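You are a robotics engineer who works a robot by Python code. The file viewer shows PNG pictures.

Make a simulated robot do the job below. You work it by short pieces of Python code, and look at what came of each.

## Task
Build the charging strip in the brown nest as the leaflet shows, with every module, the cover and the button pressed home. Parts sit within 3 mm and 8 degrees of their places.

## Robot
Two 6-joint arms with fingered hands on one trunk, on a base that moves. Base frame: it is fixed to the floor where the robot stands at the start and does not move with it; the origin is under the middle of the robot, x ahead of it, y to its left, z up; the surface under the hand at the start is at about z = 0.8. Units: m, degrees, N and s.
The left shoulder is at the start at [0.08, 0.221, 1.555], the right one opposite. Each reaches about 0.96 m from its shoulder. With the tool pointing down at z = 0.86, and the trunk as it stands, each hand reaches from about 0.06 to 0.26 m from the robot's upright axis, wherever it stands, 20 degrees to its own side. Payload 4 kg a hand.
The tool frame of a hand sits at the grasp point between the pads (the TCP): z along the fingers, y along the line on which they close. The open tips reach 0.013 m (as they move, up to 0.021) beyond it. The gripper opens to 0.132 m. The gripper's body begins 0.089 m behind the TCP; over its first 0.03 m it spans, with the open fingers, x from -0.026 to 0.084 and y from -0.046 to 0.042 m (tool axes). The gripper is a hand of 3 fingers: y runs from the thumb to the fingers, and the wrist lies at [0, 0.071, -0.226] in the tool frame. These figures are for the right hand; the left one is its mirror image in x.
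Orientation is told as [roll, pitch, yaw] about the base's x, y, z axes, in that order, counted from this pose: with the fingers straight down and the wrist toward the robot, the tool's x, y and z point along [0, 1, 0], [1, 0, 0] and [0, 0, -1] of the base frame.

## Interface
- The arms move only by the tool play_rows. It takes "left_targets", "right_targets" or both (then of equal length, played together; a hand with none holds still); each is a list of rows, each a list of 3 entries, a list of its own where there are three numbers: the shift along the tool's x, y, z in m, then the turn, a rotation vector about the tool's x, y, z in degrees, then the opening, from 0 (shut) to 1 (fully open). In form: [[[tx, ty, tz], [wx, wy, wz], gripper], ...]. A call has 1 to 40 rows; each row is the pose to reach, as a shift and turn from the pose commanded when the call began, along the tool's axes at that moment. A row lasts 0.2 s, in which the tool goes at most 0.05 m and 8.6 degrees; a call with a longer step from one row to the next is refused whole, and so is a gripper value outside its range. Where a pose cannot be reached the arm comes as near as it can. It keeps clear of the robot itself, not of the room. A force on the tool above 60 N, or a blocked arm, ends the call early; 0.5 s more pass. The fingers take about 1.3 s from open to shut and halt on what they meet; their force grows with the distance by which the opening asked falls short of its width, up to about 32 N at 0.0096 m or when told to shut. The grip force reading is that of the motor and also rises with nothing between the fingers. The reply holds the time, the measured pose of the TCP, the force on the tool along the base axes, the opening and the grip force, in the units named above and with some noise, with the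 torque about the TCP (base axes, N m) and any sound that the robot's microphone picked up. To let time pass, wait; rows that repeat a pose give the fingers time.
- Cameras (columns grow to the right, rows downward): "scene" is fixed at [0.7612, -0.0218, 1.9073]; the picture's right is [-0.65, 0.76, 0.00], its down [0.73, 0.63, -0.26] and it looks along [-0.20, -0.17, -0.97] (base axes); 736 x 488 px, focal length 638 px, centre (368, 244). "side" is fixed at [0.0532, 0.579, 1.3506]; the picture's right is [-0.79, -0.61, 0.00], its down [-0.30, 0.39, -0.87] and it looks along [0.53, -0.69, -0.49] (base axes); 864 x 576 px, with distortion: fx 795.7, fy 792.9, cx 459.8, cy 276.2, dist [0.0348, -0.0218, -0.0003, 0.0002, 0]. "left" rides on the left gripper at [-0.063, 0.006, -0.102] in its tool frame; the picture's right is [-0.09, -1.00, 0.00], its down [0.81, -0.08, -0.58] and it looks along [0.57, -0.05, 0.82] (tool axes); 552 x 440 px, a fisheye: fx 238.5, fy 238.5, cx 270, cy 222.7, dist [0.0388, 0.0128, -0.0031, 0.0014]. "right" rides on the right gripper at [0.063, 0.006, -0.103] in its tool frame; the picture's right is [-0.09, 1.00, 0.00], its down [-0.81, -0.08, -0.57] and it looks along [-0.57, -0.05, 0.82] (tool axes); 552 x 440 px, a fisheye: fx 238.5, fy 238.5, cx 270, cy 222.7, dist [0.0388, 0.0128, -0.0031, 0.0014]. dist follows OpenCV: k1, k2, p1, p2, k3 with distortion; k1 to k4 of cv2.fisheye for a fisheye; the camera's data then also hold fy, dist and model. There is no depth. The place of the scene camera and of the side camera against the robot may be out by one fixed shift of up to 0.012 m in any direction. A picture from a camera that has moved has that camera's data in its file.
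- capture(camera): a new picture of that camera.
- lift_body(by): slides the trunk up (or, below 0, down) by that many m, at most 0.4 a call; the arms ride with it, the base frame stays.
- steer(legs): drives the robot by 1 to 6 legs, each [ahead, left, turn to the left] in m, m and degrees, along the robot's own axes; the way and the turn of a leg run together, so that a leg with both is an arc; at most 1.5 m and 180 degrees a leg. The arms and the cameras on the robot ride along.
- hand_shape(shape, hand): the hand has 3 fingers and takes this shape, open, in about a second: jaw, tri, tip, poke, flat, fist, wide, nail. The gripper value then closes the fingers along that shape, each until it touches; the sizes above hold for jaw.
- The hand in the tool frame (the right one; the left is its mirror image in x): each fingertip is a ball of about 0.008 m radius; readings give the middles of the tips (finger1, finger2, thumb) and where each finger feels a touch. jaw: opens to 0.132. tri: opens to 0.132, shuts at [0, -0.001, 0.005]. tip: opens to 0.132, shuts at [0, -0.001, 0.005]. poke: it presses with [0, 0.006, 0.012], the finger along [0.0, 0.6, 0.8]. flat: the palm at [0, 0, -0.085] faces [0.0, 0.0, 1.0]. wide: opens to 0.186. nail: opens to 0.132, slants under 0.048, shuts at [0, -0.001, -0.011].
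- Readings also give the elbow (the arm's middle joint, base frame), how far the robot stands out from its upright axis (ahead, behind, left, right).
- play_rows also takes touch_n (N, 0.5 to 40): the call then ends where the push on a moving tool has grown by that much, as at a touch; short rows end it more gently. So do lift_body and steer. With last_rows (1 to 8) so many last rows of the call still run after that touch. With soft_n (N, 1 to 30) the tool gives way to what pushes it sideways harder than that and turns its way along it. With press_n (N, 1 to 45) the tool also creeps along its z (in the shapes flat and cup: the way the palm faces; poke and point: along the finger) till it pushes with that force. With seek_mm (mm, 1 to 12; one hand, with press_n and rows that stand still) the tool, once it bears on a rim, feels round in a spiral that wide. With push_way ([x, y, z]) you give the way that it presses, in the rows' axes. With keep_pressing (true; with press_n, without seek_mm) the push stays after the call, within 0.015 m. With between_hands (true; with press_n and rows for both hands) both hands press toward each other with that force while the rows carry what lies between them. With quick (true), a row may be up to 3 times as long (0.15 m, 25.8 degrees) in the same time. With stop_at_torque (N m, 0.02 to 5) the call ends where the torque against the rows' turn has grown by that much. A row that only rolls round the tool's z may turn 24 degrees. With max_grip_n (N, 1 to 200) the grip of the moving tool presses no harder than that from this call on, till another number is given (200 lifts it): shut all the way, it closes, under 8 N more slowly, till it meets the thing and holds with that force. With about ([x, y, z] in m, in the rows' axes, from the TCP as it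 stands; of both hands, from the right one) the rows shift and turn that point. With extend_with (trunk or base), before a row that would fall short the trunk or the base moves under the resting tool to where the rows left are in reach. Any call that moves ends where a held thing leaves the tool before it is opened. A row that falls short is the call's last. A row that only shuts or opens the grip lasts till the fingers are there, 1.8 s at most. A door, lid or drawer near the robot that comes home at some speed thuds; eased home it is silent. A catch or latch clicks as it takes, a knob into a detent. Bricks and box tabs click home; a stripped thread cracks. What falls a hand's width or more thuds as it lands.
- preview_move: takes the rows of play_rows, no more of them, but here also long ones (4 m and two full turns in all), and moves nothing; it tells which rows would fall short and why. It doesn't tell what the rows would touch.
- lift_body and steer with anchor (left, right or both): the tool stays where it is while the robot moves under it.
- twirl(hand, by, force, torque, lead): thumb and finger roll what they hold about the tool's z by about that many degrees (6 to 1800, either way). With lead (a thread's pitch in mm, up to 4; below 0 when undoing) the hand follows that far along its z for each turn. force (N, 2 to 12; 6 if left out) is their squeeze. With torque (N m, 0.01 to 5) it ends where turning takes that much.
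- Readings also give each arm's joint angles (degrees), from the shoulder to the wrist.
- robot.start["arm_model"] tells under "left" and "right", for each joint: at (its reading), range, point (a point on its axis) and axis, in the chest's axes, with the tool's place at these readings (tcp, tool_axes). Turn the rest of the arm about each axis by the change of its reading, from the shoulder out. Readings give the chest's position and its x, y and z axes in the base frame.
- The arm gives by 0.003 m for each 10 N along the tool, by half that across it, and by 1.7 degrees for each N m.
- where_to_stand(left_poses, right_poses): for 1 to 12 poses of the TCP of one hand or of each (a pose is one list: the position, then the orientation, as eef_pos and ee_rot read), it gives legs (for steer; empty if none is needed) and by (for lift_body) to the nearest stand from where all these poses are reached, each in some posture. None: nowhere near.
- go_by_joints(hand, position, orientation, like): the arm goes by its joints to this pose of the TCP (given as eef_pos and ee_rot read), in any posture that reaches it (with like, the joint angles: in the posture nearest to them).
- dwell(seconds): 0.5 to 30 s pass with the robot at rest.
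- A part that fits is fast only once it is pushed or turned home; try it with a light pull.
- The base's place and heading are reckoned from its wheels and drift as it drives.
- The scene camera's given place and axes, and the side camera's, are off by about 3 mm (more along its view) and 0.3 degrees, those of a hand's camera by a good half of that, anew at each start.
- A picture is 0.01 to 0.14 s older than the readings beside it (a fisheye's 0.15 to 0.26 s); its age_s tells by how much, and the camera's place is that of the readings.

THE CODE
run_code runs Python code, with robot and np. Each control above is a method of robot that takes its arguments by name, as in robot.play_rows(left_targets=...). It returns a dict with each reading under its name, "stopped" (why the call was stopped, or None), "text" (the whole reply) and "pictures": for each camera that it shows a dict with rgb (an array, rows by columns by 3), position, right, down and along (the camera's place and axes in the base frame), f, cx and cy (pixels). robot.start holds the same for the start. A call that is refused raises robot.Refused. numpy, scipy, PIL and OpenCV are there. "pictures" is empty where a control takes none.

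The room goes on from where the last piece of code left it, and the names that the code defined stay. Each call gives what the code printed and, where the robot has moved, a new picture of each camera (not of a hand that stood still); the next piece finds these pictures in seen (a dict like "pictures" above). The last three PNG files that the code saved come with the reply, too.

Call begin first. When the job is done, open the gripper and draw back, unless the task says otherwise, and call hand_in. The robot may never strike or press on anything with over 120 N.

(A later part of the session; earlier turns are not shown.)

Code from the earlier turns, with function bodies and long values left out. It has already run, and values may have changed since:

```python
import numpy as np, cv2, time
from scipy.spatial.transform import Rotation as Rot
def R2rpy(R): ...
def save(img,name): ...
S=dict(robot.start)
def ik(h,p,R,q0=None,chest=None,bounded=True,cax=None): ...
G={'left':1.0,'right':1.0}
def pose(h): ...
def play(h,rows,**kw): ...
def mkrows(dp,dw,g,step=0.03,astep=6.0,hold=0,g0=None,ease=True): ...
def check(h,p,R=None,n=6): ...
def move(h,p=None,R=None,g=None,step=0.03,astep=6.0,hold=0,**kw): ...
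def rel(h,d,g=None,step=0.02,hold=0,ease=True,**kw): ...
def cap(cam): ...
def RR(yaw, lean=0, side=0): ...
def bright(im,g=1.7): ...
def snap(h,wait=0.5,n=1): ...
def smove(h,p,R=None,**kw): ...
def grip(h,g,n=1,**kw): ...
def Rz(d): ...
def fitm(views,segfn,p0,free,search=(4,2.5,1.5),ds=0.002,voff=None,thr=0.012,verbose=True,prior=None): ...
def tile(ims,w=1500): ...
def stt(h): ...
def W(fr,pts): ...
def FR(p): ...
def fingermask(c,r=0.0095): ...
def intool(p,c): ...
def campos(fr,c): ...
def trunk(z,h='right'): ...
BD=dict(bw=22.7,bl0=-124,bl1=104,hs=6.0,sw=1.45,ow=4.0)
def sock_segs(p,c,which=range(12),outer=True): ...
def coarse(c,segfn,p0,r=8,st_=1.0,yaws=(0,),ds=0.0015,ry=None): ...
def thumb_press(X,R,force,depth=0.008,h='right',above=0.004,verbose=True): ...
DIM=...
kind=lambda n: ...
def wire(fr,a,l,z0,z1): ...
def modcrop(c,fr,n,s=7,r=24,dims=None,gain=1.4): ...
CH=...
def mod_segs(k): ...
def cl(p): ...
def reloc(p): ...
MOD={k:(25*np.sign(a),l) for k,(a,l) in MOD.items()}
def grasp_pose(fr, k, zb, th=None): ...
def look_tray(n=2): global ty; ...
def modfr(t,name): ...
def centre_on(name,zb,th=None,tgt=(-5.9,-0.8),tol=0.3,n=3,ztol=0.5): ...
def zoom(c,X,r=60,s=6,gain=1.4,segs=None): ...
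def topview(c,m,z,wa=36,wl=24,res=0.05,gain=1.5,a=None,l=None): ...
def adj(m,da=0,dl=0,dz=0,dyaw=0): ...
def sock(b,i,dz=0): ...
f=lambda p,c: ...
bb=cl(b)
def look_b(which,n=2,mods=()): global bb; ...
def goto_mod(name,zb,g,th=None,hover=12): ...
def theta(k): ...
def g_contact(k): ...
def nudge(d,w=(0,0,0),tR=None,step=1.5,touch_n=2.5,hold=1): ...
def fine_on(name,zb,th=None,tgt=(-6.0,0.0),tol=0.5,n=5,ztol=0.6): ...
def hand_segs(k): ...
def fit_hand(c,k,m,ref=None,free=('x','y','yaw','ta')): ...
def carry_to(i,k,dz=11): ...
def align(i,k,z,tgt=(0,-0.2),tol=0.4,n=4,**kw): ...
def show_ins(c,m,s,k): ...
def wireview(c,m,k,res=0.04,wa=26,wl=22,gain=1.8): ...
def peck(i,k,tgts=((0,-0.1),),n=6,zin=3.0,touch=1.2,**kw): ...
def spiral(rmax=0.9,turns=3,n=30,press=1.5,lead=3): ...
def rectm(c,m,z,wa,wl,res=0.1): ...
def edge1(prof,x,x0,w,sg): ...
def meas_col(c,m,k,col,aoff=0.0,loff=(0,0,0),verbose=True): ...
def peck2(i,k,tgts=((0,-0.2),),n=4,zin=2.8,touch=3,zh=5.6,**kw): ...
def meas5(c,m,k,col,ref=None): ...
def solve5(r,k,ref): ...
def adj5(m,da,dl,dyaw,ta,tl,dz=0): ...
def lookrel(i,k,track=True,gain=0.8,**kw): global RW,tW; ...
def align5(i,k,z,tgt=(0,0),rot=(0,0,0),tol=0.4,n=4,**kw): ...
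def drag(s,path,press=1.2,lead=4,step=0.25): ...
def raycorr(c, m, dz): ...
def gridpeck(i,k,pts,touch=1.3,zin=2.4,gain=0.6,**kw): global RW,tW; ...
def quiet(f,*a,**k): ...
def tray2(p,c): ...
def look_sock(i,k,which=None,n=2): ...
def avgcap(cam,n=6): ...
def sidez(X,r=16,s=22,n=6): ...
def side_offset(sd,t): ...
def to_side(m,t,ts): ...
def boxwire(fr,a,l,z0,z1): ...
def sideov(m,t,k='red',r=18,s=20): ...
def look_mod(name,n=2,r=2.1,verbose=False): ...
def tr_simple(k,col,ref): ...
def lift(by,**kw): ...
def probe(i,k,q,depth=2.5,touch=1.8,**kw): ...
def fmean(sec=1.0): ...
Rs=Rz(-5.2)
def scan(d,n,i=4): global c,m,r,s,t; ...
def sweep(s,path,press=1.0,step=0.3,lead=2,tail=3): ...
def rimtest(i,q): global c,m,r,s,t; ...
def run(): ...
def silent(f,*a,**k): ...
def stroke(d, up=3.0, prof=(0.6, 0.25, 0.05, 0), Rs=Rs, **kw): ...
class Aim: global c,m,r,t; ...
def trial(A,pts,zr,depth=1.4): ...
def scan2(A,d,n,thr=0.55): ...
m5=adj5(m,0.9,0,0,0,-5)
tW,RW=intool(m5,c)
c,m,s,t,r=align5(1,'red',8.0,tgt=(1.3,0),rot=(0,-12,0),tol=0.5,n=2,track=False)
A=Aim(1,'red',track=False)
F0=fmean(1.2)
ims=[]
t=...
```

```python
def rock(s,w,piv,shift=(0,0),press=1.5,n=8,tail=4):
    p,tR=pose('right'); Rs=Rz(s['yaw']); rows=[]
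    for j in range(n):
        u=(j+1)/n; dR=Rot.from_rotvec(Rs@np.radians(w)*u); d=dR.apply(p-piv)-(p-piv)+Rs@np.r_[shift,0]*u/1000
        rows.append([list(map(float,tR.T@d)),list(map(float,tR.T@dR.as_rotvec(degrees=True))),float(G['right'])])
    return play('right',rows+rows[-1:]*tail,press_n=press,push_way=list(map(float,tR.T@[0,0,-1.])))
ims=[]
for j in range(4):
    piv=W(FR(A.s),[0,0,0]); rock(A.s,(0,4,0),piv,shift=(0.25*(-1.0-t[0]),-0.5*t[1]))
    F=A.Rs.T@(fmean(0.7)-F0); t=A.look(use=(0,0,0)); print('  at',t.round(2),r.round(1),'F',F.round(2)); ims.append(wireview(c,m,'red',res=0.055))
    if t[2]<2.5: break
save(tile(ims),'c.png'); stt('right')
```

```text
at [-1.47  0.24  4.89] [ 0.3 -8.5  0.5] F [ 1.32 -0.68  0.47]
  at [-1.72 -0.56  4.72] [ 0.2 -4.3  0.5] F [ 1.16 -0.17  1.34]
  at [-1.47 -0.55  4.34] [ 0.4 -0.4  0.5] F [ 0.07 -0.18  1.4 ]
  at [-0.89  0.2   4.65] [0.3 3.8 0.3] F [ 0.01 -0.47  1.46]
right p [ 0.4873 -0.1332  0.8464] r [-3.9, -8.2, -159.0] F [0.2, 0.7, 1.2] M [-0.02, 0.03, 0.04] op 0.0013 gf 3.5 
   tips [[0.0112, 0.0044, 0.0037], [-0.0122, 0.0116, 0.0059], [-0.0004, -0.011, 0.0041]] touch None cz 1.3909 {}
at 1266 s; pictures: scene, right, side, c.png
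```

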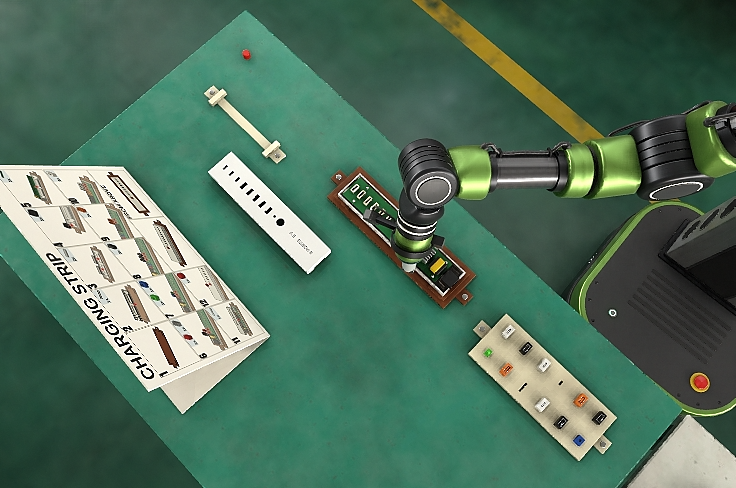

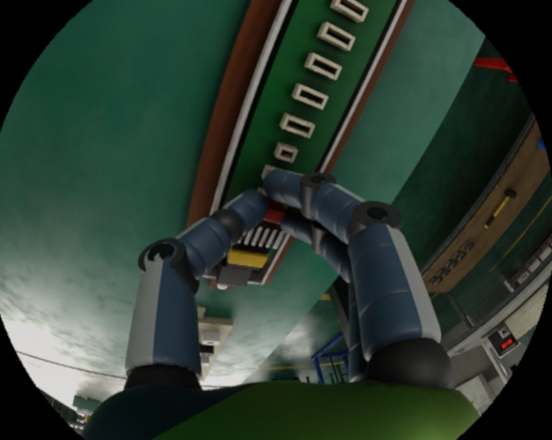

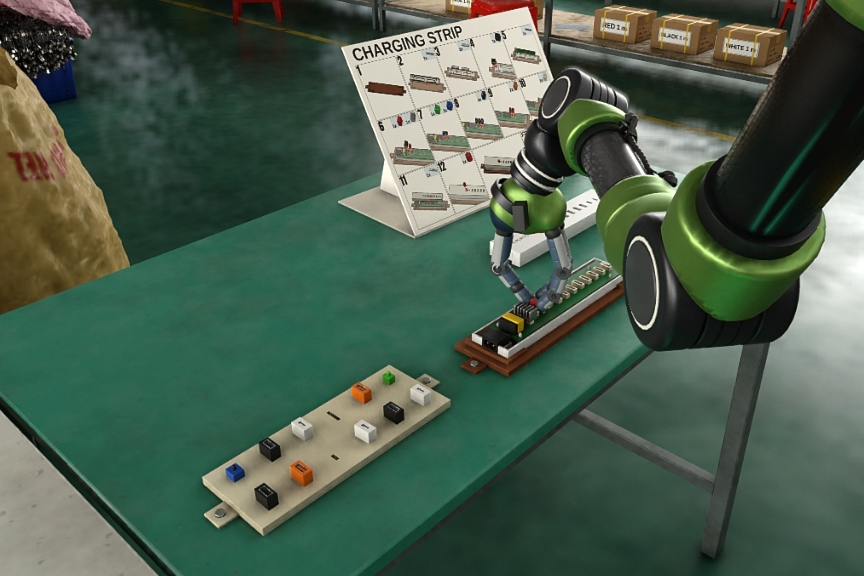

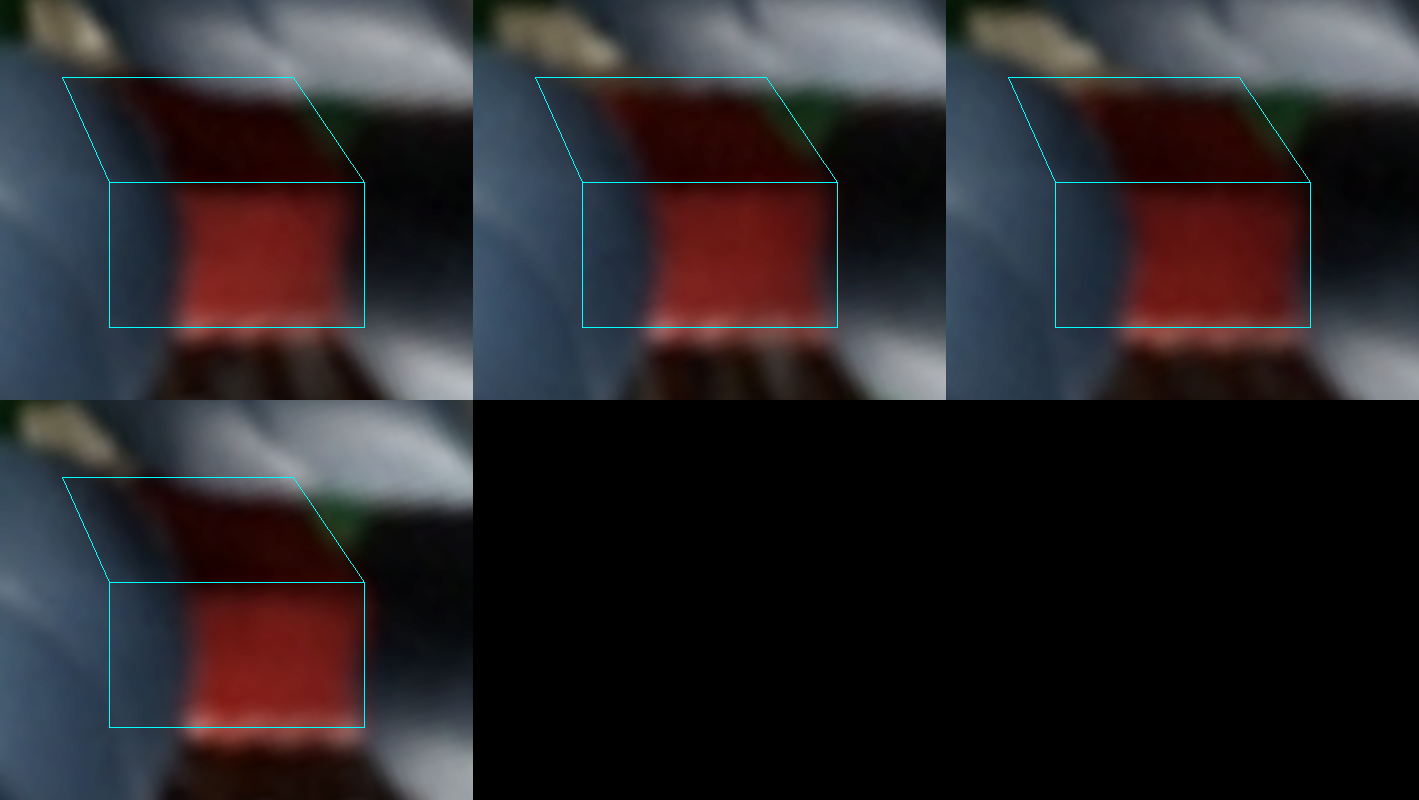

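```python
nudge([0,0,0.003],touch_n=None)
c,m,s,t,r=align5(1,'red',8.0,tgt=(1.3,0),rot=(0,-12,0),tol=0.5,n=2,track=False)
A=Aim(1,'red',track=False); A.look(); A.go([1.2,0.05,7.5]); A.look(); A.go([1.2,0.05,7.0]); A.look(); F0=fmean(2); print(np.array(A.obs).round(2),F0)
ims=[wireview(c,m,'red',res=0.055)]
def rep(use=(0,0,0),sec=1.0):
    F=A.Rs.T@(fmean(sec)-F0); t=A.look(use=use); print('  at',t.round(2),'F',F.round(2)); return t,F
A.go([1.2,0.05,4.7]); t,F=rep()
if F[2]<0.5:
    for j in range(7):
        A.slide([-0.45,0,0]); t,F=rep()
        if F[0]>0.4: break
    ims.append(wireview(c,m,'red',res=0.055))
    for j in range(4):
        A.slide([0,0,-0.7]); t,F=rep()
        if F[2]>2.2: break
ims.append(wireview(c,m,'red',res=0.055)); save(tile(ims),'c.png'); stt('right')
```

```text
tip [-1.35 -0.21  7.08] rot [0.4 4.  0.3] drift None gf 3.8 F [0.7, 0.1, -0.6] fit 338 0.19
  tip [1.69 0.6  8.71] rot [  0.4 -12.2   0.4] drift None gf 3.8 F [0.2, 1.0, -0.1] fit 355 0.18
  tip [1.72 0.13 6.8 ] rot [  0.4 -12.3   0.5] drift None gf 4.2 F [-0.9, -0.5, 0.1] fit 331 0.18
[[ 1.72  0.18  6.93]
 [ 1.69 -0.3   6.9 ]
 [ 0.98  0.18  7.38]] [-0.06  0.19 -0.08]
  at [1.13 0.01 4.88] F [-0.49 -0.17  1.55]
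right p [ 0.4846 -0.1345  0.8466] r [2.8, 6.4, -159.0] F [-0.9, 0.0, 1.2] M [0.0, 0.0, -0.02] op 0.0012 gf 3.6 
   tips [[0.0123, 0.0046, 0.004], [-0.0122, 0.0116, 0.0059], [-0.0004, -0.011, 0.0041]] touch None cz 1.3909 {}
at 1281 s; pictures: scene, right, side, c.png
```

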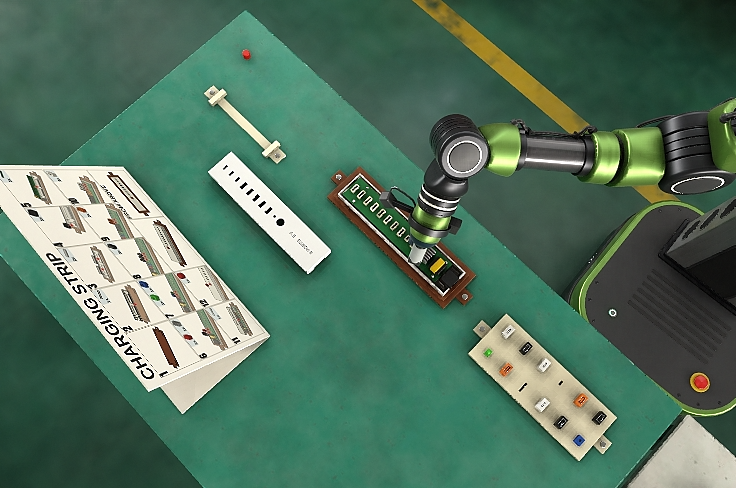

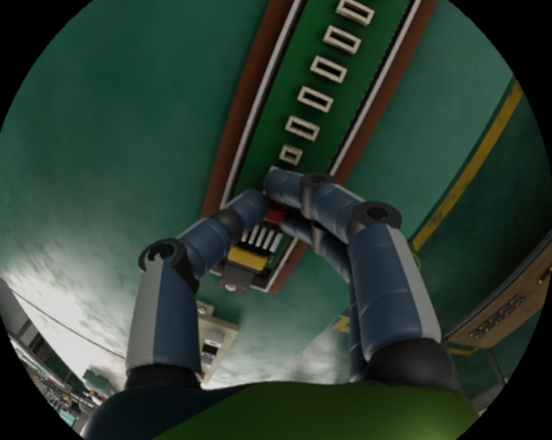

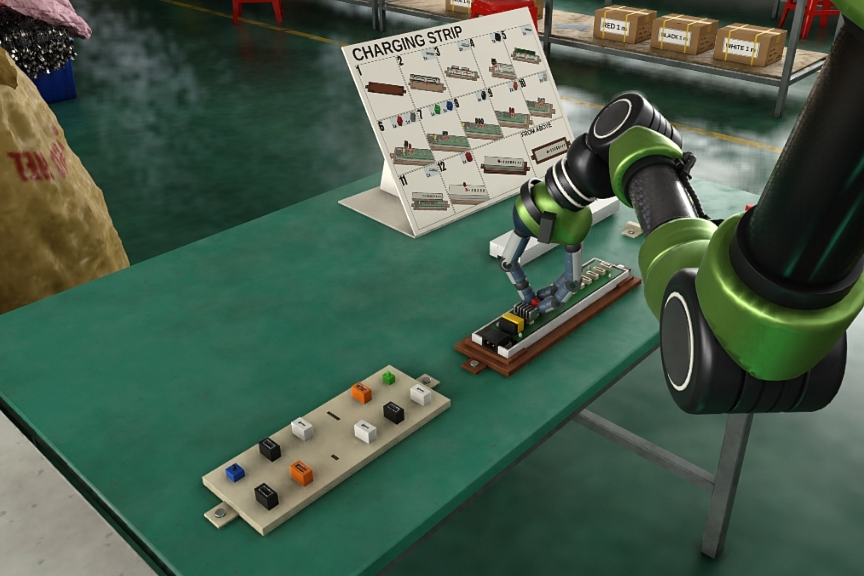

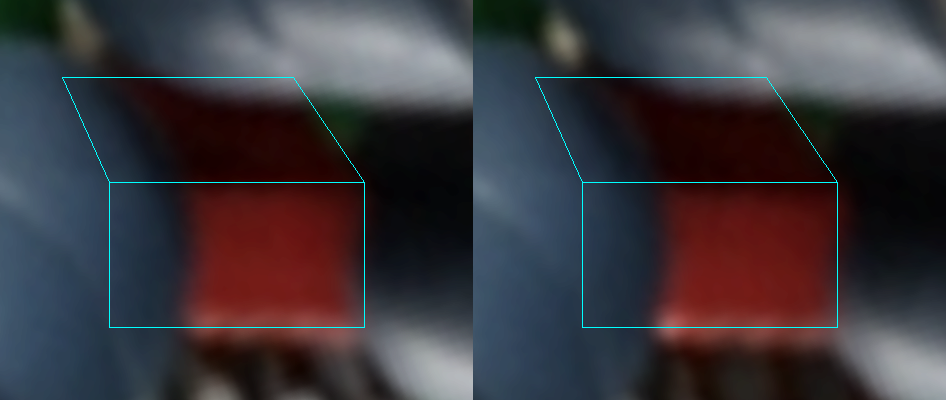

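```python
for j in range(4):
    A.slide([0,0,0.5]); t,F=rep()
    if F[2]<0.3: break
print('scan')
for j in range(7):
    A.slide([-0.45,-0.3*(t[1]-0.05),0]); t,F=rep()
    if F[0]>0.45: break
ims=[wireview(c,m,'red',res=0.055)]; print('down')
for j in range(5):
    A.slide([0,0,-0.7]); t,F=rep()
    if F[2]>2.0: break
ims.append(wireview(c,m,'red',res=0.055)); save(tile(ims),'c.png'); stt('right')
```

```text
at [0.73 0.16 5.77] F [ 0.09 -0.41 -0.09]
scan
  at [0.75 0.19 5.57] F [ 0.39 -0.29 -0.04]
  at [-0.18 -0.28  6.1 ] F [ 0.77 -0.02  0.21]
down
  at [-0.22 -0.26  5.91] F [ 0.92 -0.32  0.25]
  at [-0.07 -0.64  5.06] F [0.24 0.01 1.85]
  at [-0.07 -0.64  5.05] F [ 0.06 -0.24  1.75]
  at [-0.64 -0.26  4.24] F [ 0.5  -0.43  2.33]
right p [ 0.4814 -0.133   0.8438] r [2.9, 6.4, -159.0] F [-0.4, -0.4, 1.5] M [-0.01, 0.0, -0.03] op 0.0021 gf 4.3 
   tips [[0.0123, 0.0046, 0.004], [-0.0122, 0.0116, 0.0059], [0.0005, -0.0106, 0.0037]] touch None cz 1.3909 {}
at 1296 s; pictures: scene, side, c.png
```

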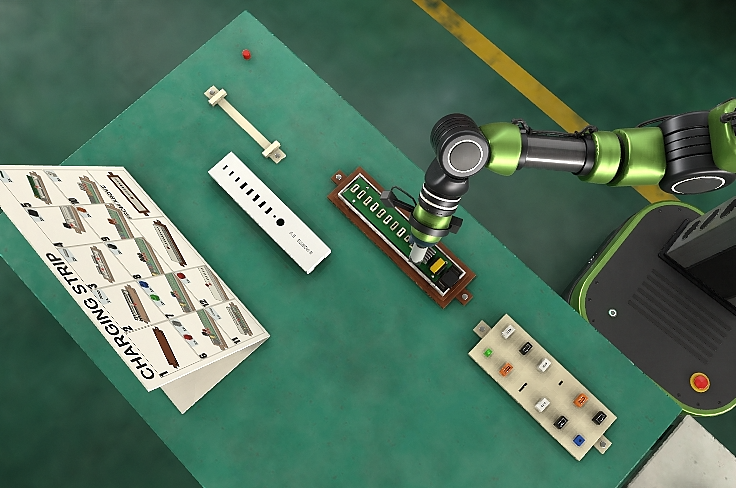

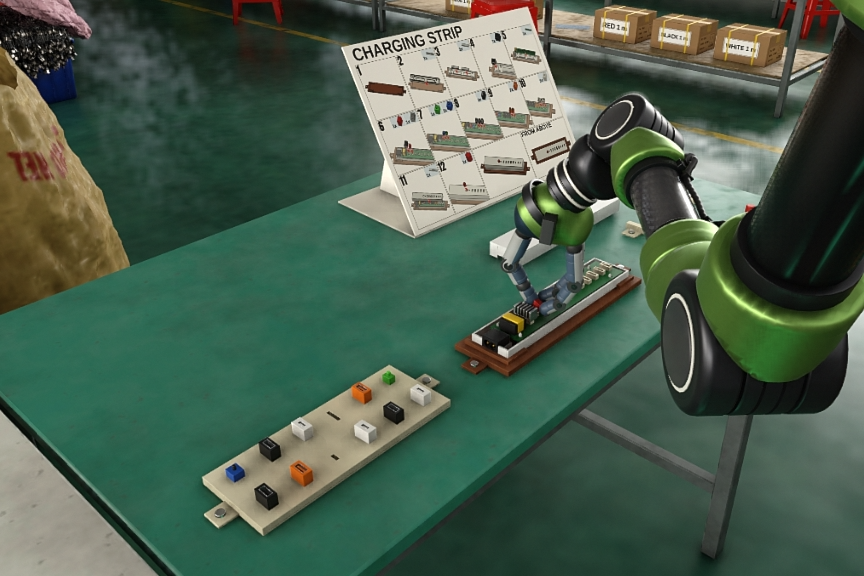

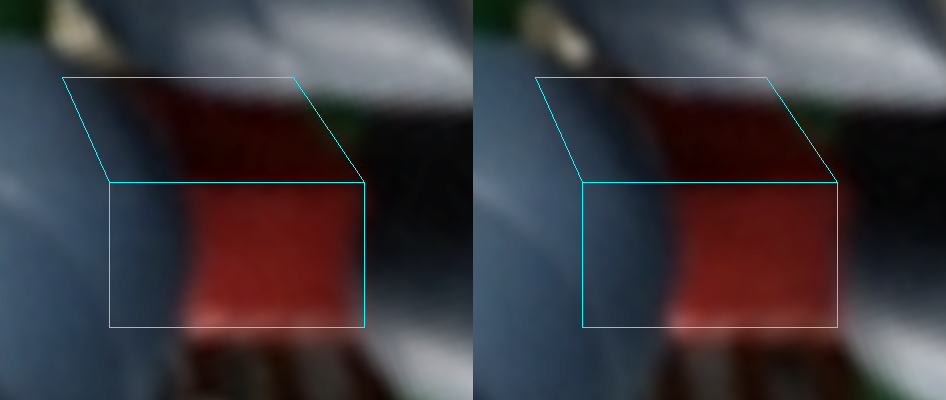

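```python
rel('right',[0,0,0.004],step=0.001); rel('right',[0,0,0.018],step=0.004)
p,R=pose('right'); smove('right',p,RR(R2rpy(R)[2]),astep=3)
rel('right',Rs@[-0.026,0.055,0.0],step=0.008,hold=1)
c=fingermask(snap('right',n=8)); f=lambda p,c: sock_segs(p,c,range(1,8))
b=coarse(c,f,bb,r=3); b=fitm([c],f,{**b,**BD},['x','y','yaw','z','ta','tl'],search=(2,1.5,1),ds=0.0005)
print(campos(FR(sock(b,1)),c))
b3=fitm([c],f,b,['a1','a2','a3','a4','l1','l2','l3','sw'],search=(1.5,1,1),ds=0.0003)
im=topview(c,sock(b,2),0,wa=50,wl=90,res=0.08,gain=1.3)
save(np.rot90(im).copy(),'a.png'); save(zoom(c,W(FR(sock(b,1)),[0,0,0]),r=45,s=12,gain=1.6),'b.png'); stt('right')
```

```text
{'x': 480.88, 'y': -174.94, 'yaw': -5.73, 'z': 822.88, 'ta': -1.77, 'tl': 9.08} n [340] med 0.19 
[ -4.9095 -10.6735 145.4226]
{'a1': 4.06, 'a2': 5.09, 'a3': 3.01, 'a4': 6.13, 'l1': 47.11, 'l2': 32.0, 'l3': 16.99, 'sw': 1.56} n [524] med 0.17 
right p [ 0.4617 -0.0772  0.8677] r [-0.2, -0.1, -159.1] F [0.4, 0.4, -0.1] M [-0.01, 0.02, 0.0] op 0.0028 gf 4.0 
   tips [[0.0123, 0.0046, 0.004], [-0.0123, 0.0091, 0.0057], [-0.0001, -0.0111, 0.0044]] touch None cz 1.3909 {}
at 1304 s; pictures: scene, right, side, a.png, b.png
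```

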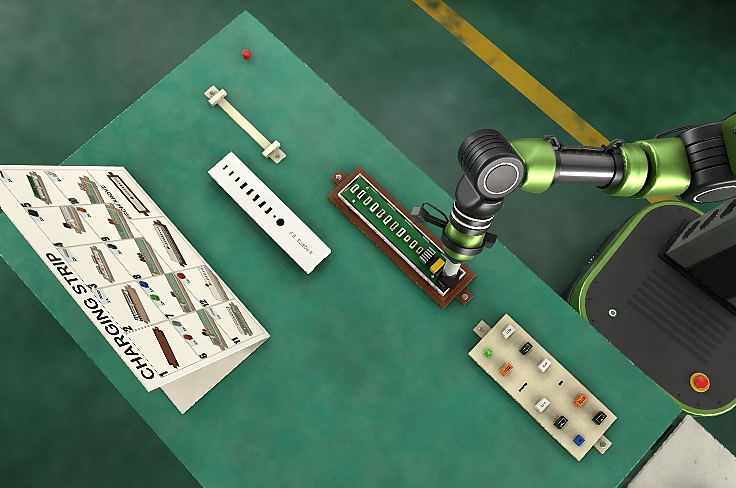

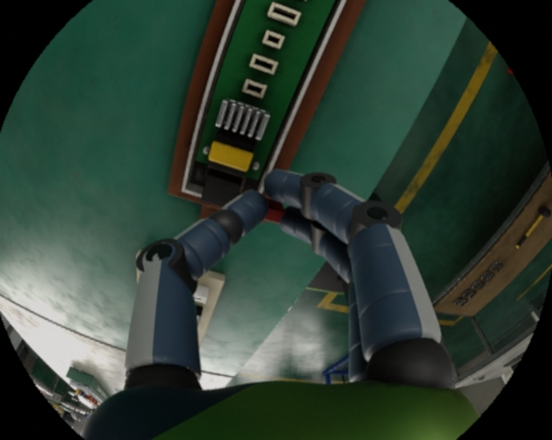

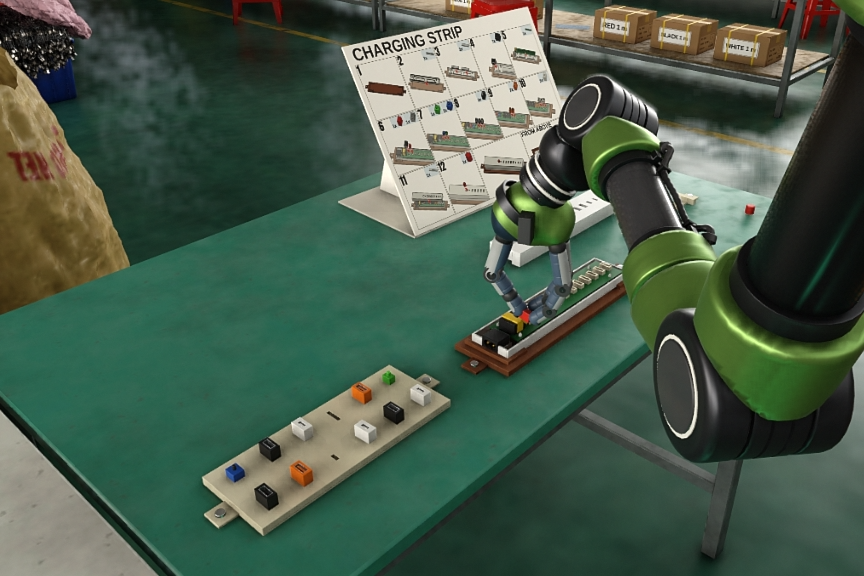

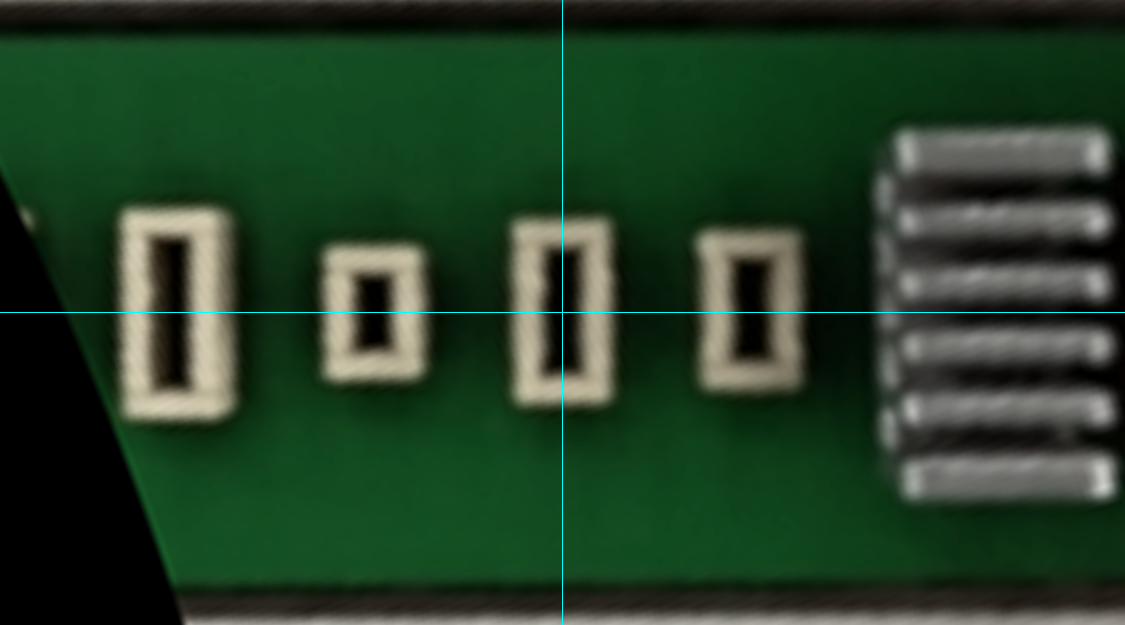

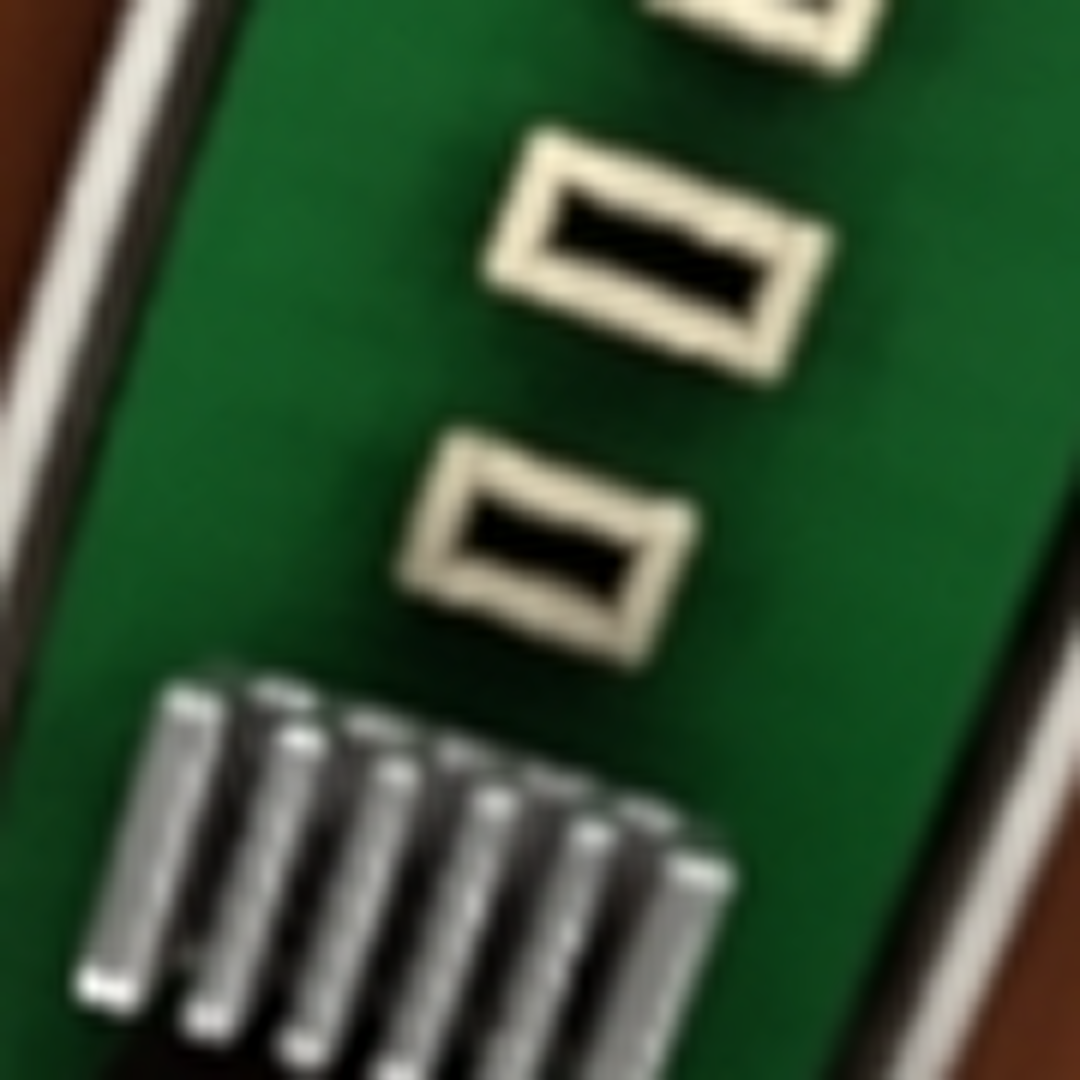

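```python
print(S['left_joint angles'],S['left_eef_pos'],S['chest position'])
def Rcols(x,z):
    x=np.array(x,float); z=np.array(z,float); z/=np.linalg.norm(z); x=x-z*(x@z); x/=np.linalg.norm(x); return np.c_[x,np.cross(z,x),z]
pR=np.array([0.47,0.25,1.03]); RRr=RR(180+24)
ch=np.array(S['chest position']); 
for cz in (1.39,1.45,1.5,1.55):
    chs=np.r_[ch[:2],cz]
    print(cz,'R',ik('right',pR,RRr,chest=chs))
    for ang in (0,-15,15):
        z=Rz(ang)@[0,-1,0]; RL=Rcols([0,0,-1],z); cam=pR+[0,0.006,-0.022]-z*0.075; pL=cam-RL@[-0.063,0.006,-0.102]
        print('   L',ang,pL.round(3),[ (np.round(q,0),round(e,3)) if np.isscalar(e) else q for q,e in [ik('left',pL,RL,chest=chs)]])
print({k:[j['range'] for j in v['joints']] if 'joints' in v else list(v.keys()) for k,v in robot.start['arm_model'].items() if isinstance(v,dict)})
```

```text
[30.4, 78.9, 0.0, 48.1, 0.4, -91.9, 0.1] [0.8558, 1.082, 1.4028] [0.0105, 0.4378, 1.3909]
1.39 R (array([  -2. ,    5.4,    0. ,  133.9,   14.9, -101.3,  165. ]), 3.365158395608422e-13)
   L 0 [0.464 0.229 0.945] [(array([ -23.,   20.,    0.,   59.,   87., -105.,  -12.]), 0.0)]
   L -15 [0.457 0.231 0.945] [(array([ -24.,   28.,    0.,   45.,   81., -115.,  -19.]), 12.476)]
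   L 15 [0.471 0.228 0.945] [(array([-25.,  10.,   0.,  72.,  90., -89.,  -8.]), 0.0)]
1.45 R (array([ -2. ,  -0.9,   0. , 128.9,  14.6, -90.3, 162.1]), 6.948745119586151e-13)
   L 0 [0.464 0.229 0.945] [(array([ -23.,   26.,    0.,   37.,   83., -104.,  -27.]), 0.0)]
   L -15 [0.457 0.231 0.945] [(array([ -23.,   41.,    0.,   12.,   71., -111.,  -40.]), 12.749)]
   L 15 [0.471 0.228 0.945] [(array([-25.,  14.,   0.,  56.,  90., -89., -20.]), 0.0)]
1.5 R (array([ -2.1,  -4.7,   0. , 123.6,  14.7, -81.5, 159.8]), 1.4871775330721023e-11)
   L 0 [0.464 0.229 0.945] [(array([-24.,  36.,   0.,  12.,  79., -98., -42.]), 11.424)]
   L -15 [0.457 0.231 0.945] [(array([ -23.,   39.,    0.,   12.,   69., -105.,  -41.]), 33.254)]
   L 15 [0.471 0.228 0.945] [(array([-25.,  21.,   0.,  35.,  91., -89., -33.]), 0.0)]
1.55 R (array([ -2.1,  -7.2,   0. , 117.3,  15.3, -73. , 157.4]), 5.9651031956149705e-12)
   L 0 [0.464 0.229 0.945] [(array([-24.,  33.,   0.,  12.,  79., -92., -43.]), 34.146)]
   L -15 [0.457 0.231 0.945] [(array([-24.,  36.,   0.,  12.,  68., -98., -42.]), 54.785)]
   L 15 [0.471 0.228 0.945] [(array([-26.,  30.,   0.,  12.,  91., -85., -46.]), 15.364)]
{'left': ['at', 'range', 'point', 'axis', 'slides', 'tcp', 'tool_axes'], 'right': ['at', 'range', 'point', 'axis', 'slides', 'tcp', 'tool_axes']}
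at 1304 s; pictures: none, as the robot has not moved
```

```python
import inspect, types
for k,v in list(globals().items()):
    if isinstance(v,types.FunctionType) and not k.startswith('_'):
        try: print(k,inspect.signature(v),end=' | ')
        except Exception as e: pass
print()
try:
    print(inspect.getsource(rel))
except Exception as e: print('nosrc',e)
r=robot.dwell(seconds=0.5)
print(r['text'])
print(DIM,CH,MOD)
print(tW,RW,bb)
```

```text
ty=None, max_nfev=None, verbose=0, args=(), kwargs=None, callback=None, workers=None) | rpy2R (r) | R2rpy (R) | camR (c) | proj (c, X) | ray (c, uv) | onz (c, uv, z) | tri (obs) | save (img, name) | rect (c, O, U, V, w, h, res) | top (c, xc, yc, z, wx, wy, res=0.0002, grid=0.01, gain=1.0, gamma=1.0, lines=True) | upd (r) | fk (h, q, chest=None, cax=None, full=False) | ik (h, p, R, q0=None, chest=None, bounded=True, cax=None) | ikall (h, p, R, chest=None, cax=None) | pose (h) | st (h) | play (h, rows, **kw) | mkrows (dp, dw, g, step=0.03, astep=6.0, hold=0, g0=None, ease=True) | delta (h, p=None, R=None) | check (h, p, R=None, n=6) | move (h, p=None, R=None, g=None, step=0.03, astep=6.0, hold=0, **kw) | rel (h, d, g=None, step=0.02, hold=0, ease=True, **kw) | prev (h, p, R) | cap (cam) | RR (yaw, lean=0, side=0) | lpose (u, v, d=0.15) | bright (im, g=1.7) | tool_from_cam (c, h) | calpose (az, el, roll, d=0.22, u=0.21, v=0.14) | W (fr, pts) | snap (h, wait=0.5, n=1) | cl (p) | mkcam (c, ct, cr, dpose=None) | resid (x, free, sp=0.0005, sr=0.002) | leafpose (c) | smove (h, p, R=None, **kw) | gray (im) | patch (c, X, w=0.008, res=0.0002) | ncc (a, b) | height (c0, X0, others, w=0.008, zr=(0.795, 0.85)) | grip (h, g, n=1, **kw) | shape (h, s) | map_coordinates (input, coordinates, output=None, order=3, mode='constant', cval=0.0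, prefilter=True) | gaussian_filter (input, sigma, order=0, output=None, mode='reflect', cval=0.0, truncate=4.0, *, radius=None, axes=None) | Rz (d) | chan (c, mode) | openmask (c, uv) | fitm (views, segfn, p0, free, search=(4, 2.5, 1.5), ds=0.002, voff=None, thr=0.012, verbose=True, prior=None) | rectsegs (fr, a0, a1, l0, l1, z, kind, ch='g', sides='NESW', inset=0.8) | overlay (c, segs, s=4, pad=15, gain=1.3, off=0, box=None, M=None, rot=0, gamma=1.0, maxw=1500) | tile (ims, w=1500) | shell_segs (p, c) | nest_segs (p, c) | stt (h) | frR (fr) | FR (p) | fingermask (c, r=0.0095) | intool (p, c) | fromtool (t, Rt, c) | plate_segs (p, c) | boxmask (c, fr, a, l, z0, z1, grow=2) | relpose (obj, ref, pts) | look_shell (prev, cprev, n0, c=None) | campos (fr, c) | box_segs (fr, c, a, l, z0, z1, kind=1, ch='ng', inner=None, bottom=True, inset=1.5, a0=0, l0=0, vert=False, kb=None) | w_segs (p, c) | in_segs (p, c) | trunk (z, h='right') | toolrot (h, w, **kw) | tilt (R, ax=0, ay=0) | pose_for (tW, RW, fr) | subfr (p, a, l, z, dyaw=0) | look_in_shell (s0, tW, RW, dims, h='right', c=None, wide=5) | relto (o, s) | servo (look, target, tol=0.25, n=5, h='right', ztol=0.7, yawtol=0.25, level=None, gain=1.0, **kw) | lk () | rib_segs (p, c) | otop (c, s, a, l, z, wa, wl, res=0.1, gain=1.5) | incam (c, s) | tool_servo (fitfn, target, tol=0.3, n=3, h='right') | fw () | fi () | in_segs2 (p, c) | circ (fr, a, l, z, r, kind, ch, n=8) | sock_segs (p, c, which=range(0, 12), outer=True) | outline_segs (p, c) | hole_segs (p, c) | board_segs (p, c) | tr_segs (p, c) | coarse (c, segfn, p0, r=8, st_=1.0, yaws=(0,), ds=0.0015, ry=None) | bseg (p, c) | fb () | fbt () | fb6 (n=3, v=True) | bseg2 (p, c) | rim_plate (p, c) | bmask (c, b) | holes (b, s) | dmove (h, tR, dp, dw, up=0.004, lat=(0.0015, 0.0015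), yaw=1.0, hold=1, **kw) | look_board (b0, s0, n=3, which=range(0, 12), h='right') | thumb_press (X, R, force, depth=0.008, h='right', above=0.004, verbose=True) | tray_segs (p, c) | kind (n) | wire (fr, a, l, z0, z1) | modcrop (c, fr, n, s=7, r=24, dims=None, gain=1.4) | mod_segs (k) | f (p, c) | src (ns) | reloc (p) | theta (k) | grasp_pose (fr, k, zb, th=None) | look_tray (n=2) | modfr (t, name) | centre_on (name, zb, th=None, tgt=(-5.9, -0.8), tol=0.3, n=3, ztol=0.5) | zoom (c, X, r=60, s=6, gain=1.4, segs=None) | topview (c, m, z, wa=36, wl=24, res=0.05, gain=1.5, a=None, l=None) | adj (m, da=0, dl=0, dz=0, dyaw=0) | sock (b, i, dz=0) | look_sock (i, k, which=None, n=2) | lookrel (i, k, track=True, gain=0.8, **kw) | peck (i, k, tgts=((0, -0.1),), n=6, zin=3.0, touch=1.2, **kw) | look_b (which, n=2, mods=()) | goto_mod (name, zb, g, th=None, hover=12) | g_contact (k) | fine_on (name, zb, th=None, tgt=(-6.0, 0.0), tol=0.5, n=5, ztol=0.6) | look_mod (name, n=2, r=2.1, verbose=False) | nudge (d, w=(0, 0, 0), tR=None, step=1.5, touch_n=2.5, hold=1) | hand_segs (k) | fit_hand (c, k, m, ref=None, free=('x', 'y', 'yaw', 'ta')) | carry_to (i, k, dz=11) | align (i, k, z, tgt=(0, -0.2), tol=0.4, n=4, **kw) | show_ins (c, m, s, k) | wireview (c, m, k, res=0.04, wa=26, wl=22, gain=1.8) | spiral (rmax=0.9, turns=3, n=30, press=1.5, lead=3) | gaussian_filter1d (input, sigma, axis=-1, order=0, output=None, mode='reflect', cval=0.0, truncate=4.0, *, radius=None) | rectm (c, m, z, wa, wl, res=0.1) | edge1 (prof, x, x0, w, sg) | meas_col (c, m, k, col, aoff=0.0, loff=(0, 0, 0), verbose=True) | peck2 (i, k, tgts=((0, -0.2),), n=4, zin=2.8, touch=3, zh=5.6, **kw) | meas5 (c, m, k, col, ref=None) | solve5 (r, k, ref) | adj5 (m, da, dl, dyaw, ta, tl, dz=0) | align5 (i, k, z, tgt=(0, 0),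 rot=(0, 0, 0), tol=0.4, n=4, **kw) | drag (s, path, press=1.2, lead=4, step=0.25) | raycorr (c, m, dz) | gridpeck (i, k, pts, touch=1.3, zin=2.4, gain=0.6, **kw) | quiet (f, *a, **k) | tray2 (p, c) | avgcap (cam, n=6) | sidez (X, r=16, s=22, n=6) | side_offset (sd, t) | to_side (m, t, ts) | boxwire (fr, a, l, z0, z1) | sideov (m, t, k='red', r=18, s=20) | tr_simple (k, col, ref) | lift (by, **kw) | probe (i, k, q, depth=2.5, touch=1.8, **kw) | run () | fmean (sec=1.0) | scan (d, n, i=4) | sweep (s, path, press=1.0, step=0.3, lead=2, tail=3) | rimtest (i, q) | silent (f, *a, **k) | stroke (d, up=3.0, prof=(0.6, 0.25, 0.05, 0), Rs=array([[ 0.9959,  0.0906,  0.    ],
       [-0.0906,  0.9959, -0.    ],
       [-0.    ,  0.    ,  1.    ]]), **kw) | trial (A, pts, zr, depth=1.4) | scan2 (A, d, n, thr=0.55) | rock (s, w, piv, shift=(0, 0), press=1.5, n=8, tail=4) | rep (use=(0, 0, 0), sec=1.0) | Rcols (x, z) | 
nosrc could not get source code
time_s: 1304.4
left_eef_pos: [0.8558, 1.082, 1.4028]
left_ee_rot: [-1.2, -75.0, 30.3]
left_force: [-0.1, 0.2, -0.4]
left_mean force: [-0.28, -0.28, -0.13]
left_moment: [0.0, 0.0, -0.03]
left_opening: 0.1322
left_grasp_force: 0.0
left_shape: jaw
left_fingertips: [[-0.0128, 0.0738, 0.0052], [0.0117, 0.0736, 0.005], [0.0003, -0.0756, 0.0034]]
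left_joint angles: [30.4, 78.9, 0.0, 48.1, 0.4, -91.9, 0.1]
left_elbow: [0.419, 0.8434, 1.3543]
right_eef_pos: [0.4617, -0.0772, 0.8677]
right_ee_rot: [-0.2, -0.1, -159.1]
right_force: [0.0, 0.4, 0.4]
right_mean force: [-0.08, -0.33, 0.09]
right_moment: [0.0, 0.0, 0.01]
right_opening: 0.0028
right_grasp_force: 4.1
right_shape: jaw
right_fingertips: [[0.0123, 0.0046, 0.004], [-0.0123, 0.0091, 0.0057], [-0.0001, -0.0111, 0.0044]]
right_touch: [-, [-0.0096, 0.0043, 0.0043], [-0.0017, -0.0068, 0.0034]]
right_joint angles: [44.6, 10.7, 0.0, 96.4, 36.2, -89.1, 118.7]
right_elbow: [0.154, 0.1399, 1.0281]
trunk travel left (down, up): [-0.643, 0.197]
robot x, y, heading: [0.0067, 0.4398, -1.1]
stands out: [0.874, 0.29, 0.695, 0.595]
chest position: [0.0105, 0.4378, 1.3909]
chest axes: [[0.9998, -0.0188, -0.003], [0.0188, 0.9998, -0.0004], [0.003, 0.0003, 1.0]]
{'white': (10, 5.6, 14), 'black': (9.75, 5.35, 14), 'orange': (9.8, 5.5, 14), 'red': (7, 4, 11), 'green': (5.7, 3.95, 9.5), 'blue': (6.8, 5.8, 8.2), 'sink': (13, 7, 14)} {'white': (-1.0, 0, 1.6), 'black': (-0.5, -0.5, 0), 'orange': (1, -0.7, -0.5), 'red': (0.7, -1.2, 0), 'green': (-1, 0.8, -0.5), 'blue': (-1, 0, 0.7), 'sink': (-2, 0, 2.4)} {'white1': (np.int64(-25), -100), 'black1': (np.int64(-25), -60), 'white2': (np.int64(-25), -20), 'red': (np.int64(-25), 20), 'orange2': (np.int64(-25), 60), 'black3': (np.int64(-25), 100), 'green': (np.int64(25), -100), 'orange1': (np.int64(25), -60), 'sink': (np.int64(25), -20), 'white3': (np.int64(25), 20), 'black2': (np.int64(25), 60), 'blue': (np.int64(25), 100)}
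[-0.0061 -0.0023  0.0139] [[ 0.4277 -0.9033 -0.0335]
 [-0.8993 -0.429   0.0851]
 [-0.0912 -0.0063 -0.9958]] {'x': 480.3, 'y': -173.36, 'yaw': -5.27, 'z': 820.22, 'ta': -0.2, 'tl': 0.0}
at 1304 s; pictures: scene, side
```

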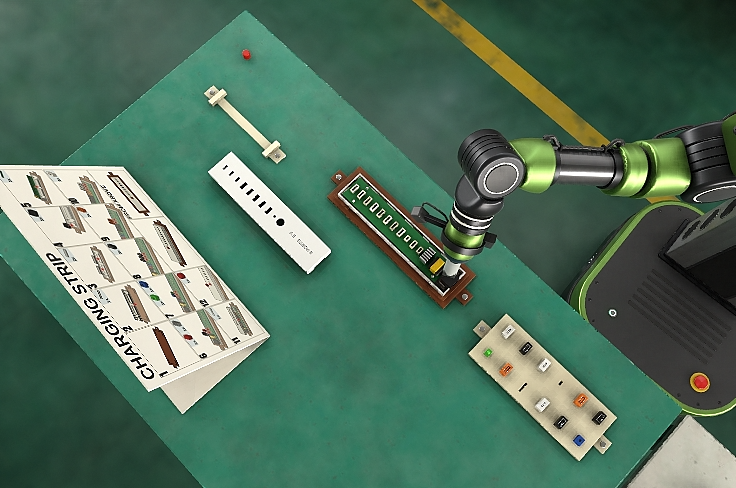

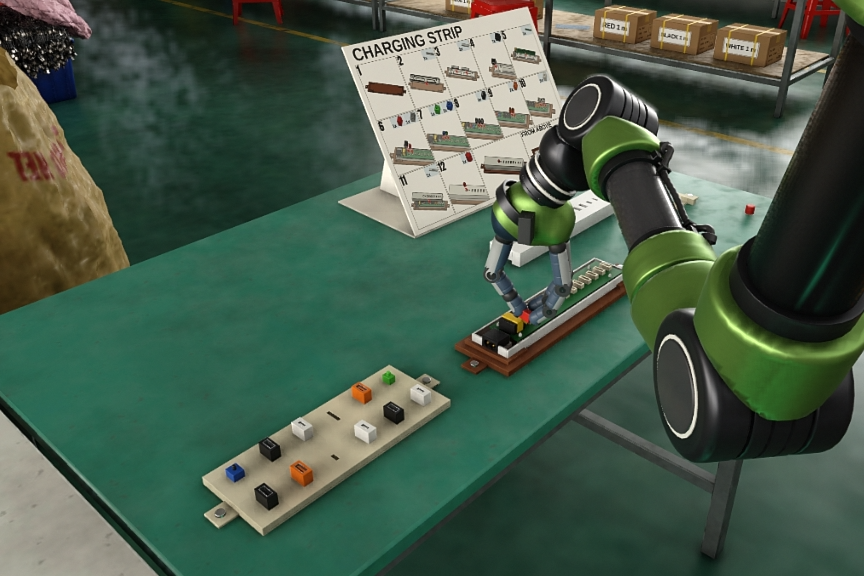

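```python
c=cap('right')
print(c.keys() if isinstance(c,dict) else type(c))
save(cv2.resize(bright(c['rgb']),None,fx=2.5,fy=2.5,interpolation=cv2.INTER_CUBIC),'a.png')
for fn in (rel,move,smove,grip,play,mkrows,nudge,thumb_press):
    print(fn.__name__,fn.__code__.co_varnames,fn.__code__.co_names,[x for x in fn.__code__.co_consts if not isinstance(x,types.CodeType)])
```

```text
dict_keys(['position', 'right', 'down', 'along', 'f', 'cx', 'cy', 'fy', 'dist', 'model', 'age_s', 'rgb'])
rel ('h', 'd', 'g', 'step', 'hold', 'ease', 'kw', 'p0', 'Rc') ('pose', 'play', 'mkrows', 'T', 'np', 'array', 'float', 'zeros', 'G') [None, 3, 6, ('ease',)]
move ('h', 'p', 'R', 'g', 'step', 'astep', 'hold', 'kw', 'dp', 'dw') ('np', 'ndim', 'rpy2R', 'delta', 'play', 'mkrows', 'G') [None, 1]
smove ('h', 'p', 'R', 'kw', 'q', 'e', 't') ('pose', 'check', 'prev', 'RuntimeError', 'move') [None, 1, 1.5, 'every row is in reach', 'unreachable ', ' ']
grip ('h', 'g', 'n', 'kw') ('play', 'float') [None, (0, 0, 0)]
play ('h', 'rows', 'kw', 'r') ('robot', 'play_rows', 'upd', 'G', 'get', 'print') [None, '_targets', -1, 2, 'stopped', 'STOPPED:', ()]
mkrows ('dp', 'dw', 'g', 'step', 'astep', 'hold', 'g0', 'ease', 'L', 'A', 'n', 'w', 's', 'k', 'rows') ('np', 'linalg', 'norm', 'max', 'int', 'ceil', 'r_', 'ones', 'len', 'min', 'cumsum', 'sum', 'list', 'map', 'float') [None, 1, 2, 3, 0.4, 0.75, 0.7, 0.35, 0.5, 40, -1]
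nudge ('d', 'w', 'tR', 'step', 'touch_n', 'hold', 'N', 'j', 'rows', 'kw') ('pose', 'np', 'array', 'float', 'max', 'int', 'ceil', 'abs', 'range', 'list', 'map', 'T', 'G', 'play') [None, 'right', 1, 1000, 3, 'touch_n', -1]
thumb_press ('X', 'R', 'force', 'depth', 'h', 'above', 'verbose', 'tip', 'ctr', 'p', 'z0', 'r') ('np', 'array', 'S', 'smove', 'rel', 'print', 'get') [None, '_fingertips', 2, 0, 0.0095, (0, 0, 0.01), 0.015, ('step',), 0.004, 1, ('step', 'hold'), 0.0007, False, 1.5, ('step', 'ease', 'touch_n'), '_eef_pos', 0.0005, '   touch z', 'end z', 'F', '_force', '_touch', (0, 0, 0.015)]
at 1304 s; pictures: a.png
```

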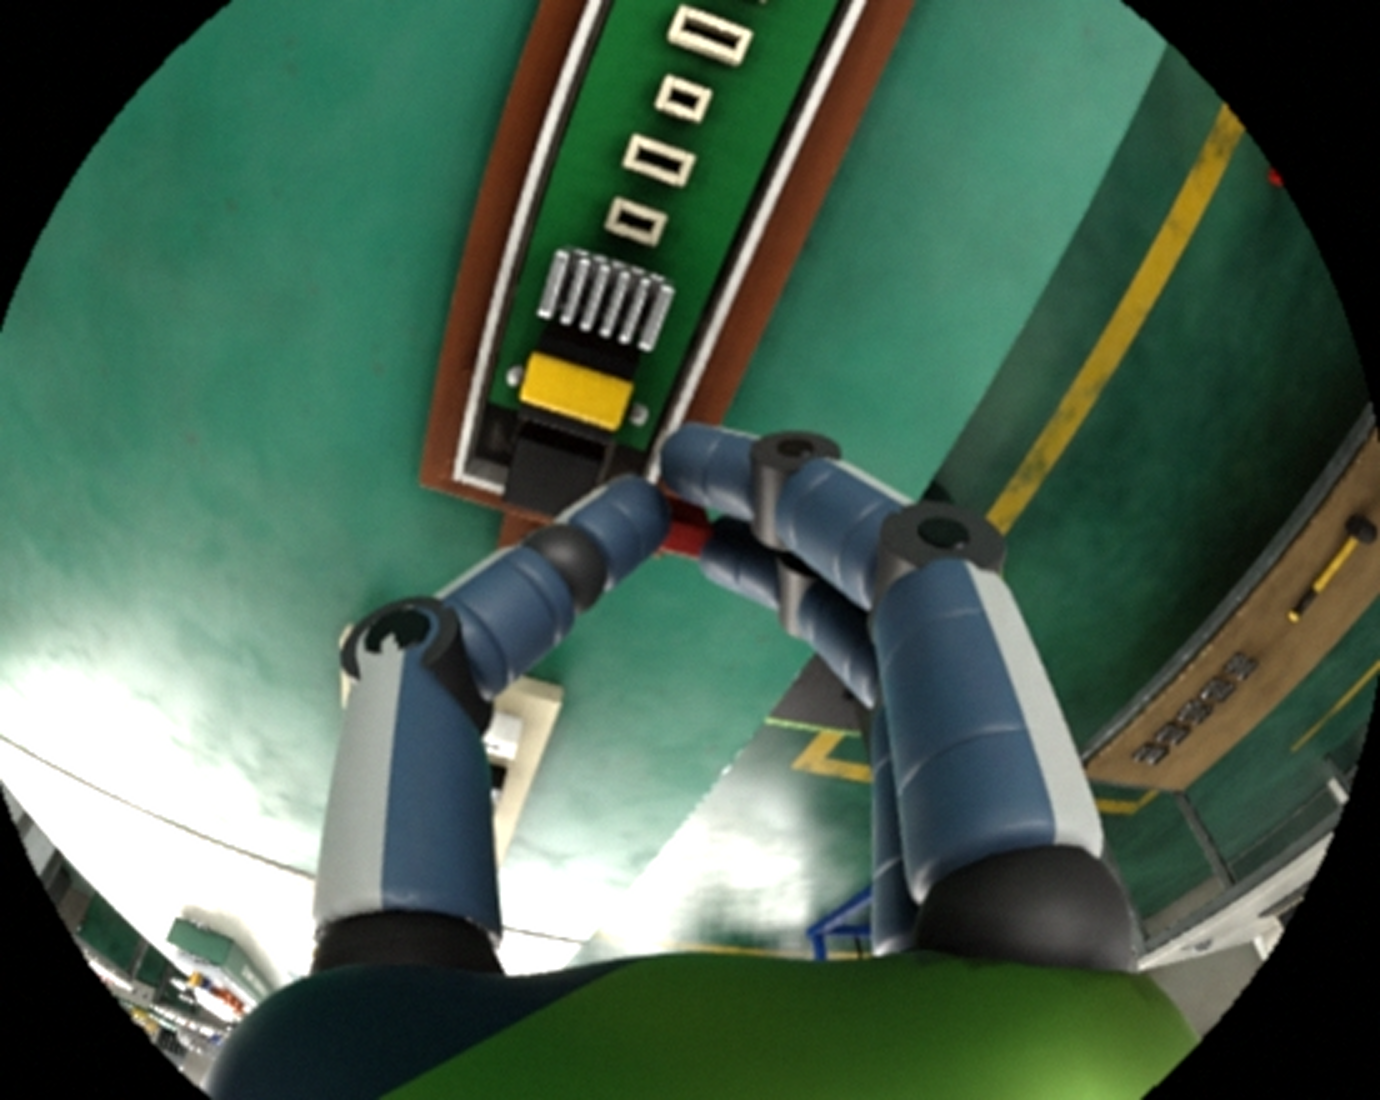

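```python
rel('right',[0,0,0.06])
trunk(1.52)
print(pose('right')[0],S['chest position'] if 'chest position' in S else [k for k in S.keys()])
pR=np.array([0.47,0.25,1.16])
print(check('right',pR,RR(204)))
c=cap('left')
save(cv2.resize(bright(c['rgb'],1.2),None,fx=2,fy=2,interpolation=cv2.INTER_CUBIC),'a.png')
print(c['position'],c['along'],c['right'],c['down'])
```

```text
[ 0.4619 -0.0766  0.925 ] [0.0121, 0.437, 1.5194]
(array([  -2.1,    5.2,    0. ,  134.8,   14.9, -102. ,  165.2]), 2.964779670227803e-12)
[0.8011 0.9813 1.5638] [ 0.4009  0.8768 -0.2657] [-0.1772 -0.2103 -0.9615] [-0.8988  0.4324  0.071 ]
at 1309 s; pictures: scene, right, left, side, a.png
```

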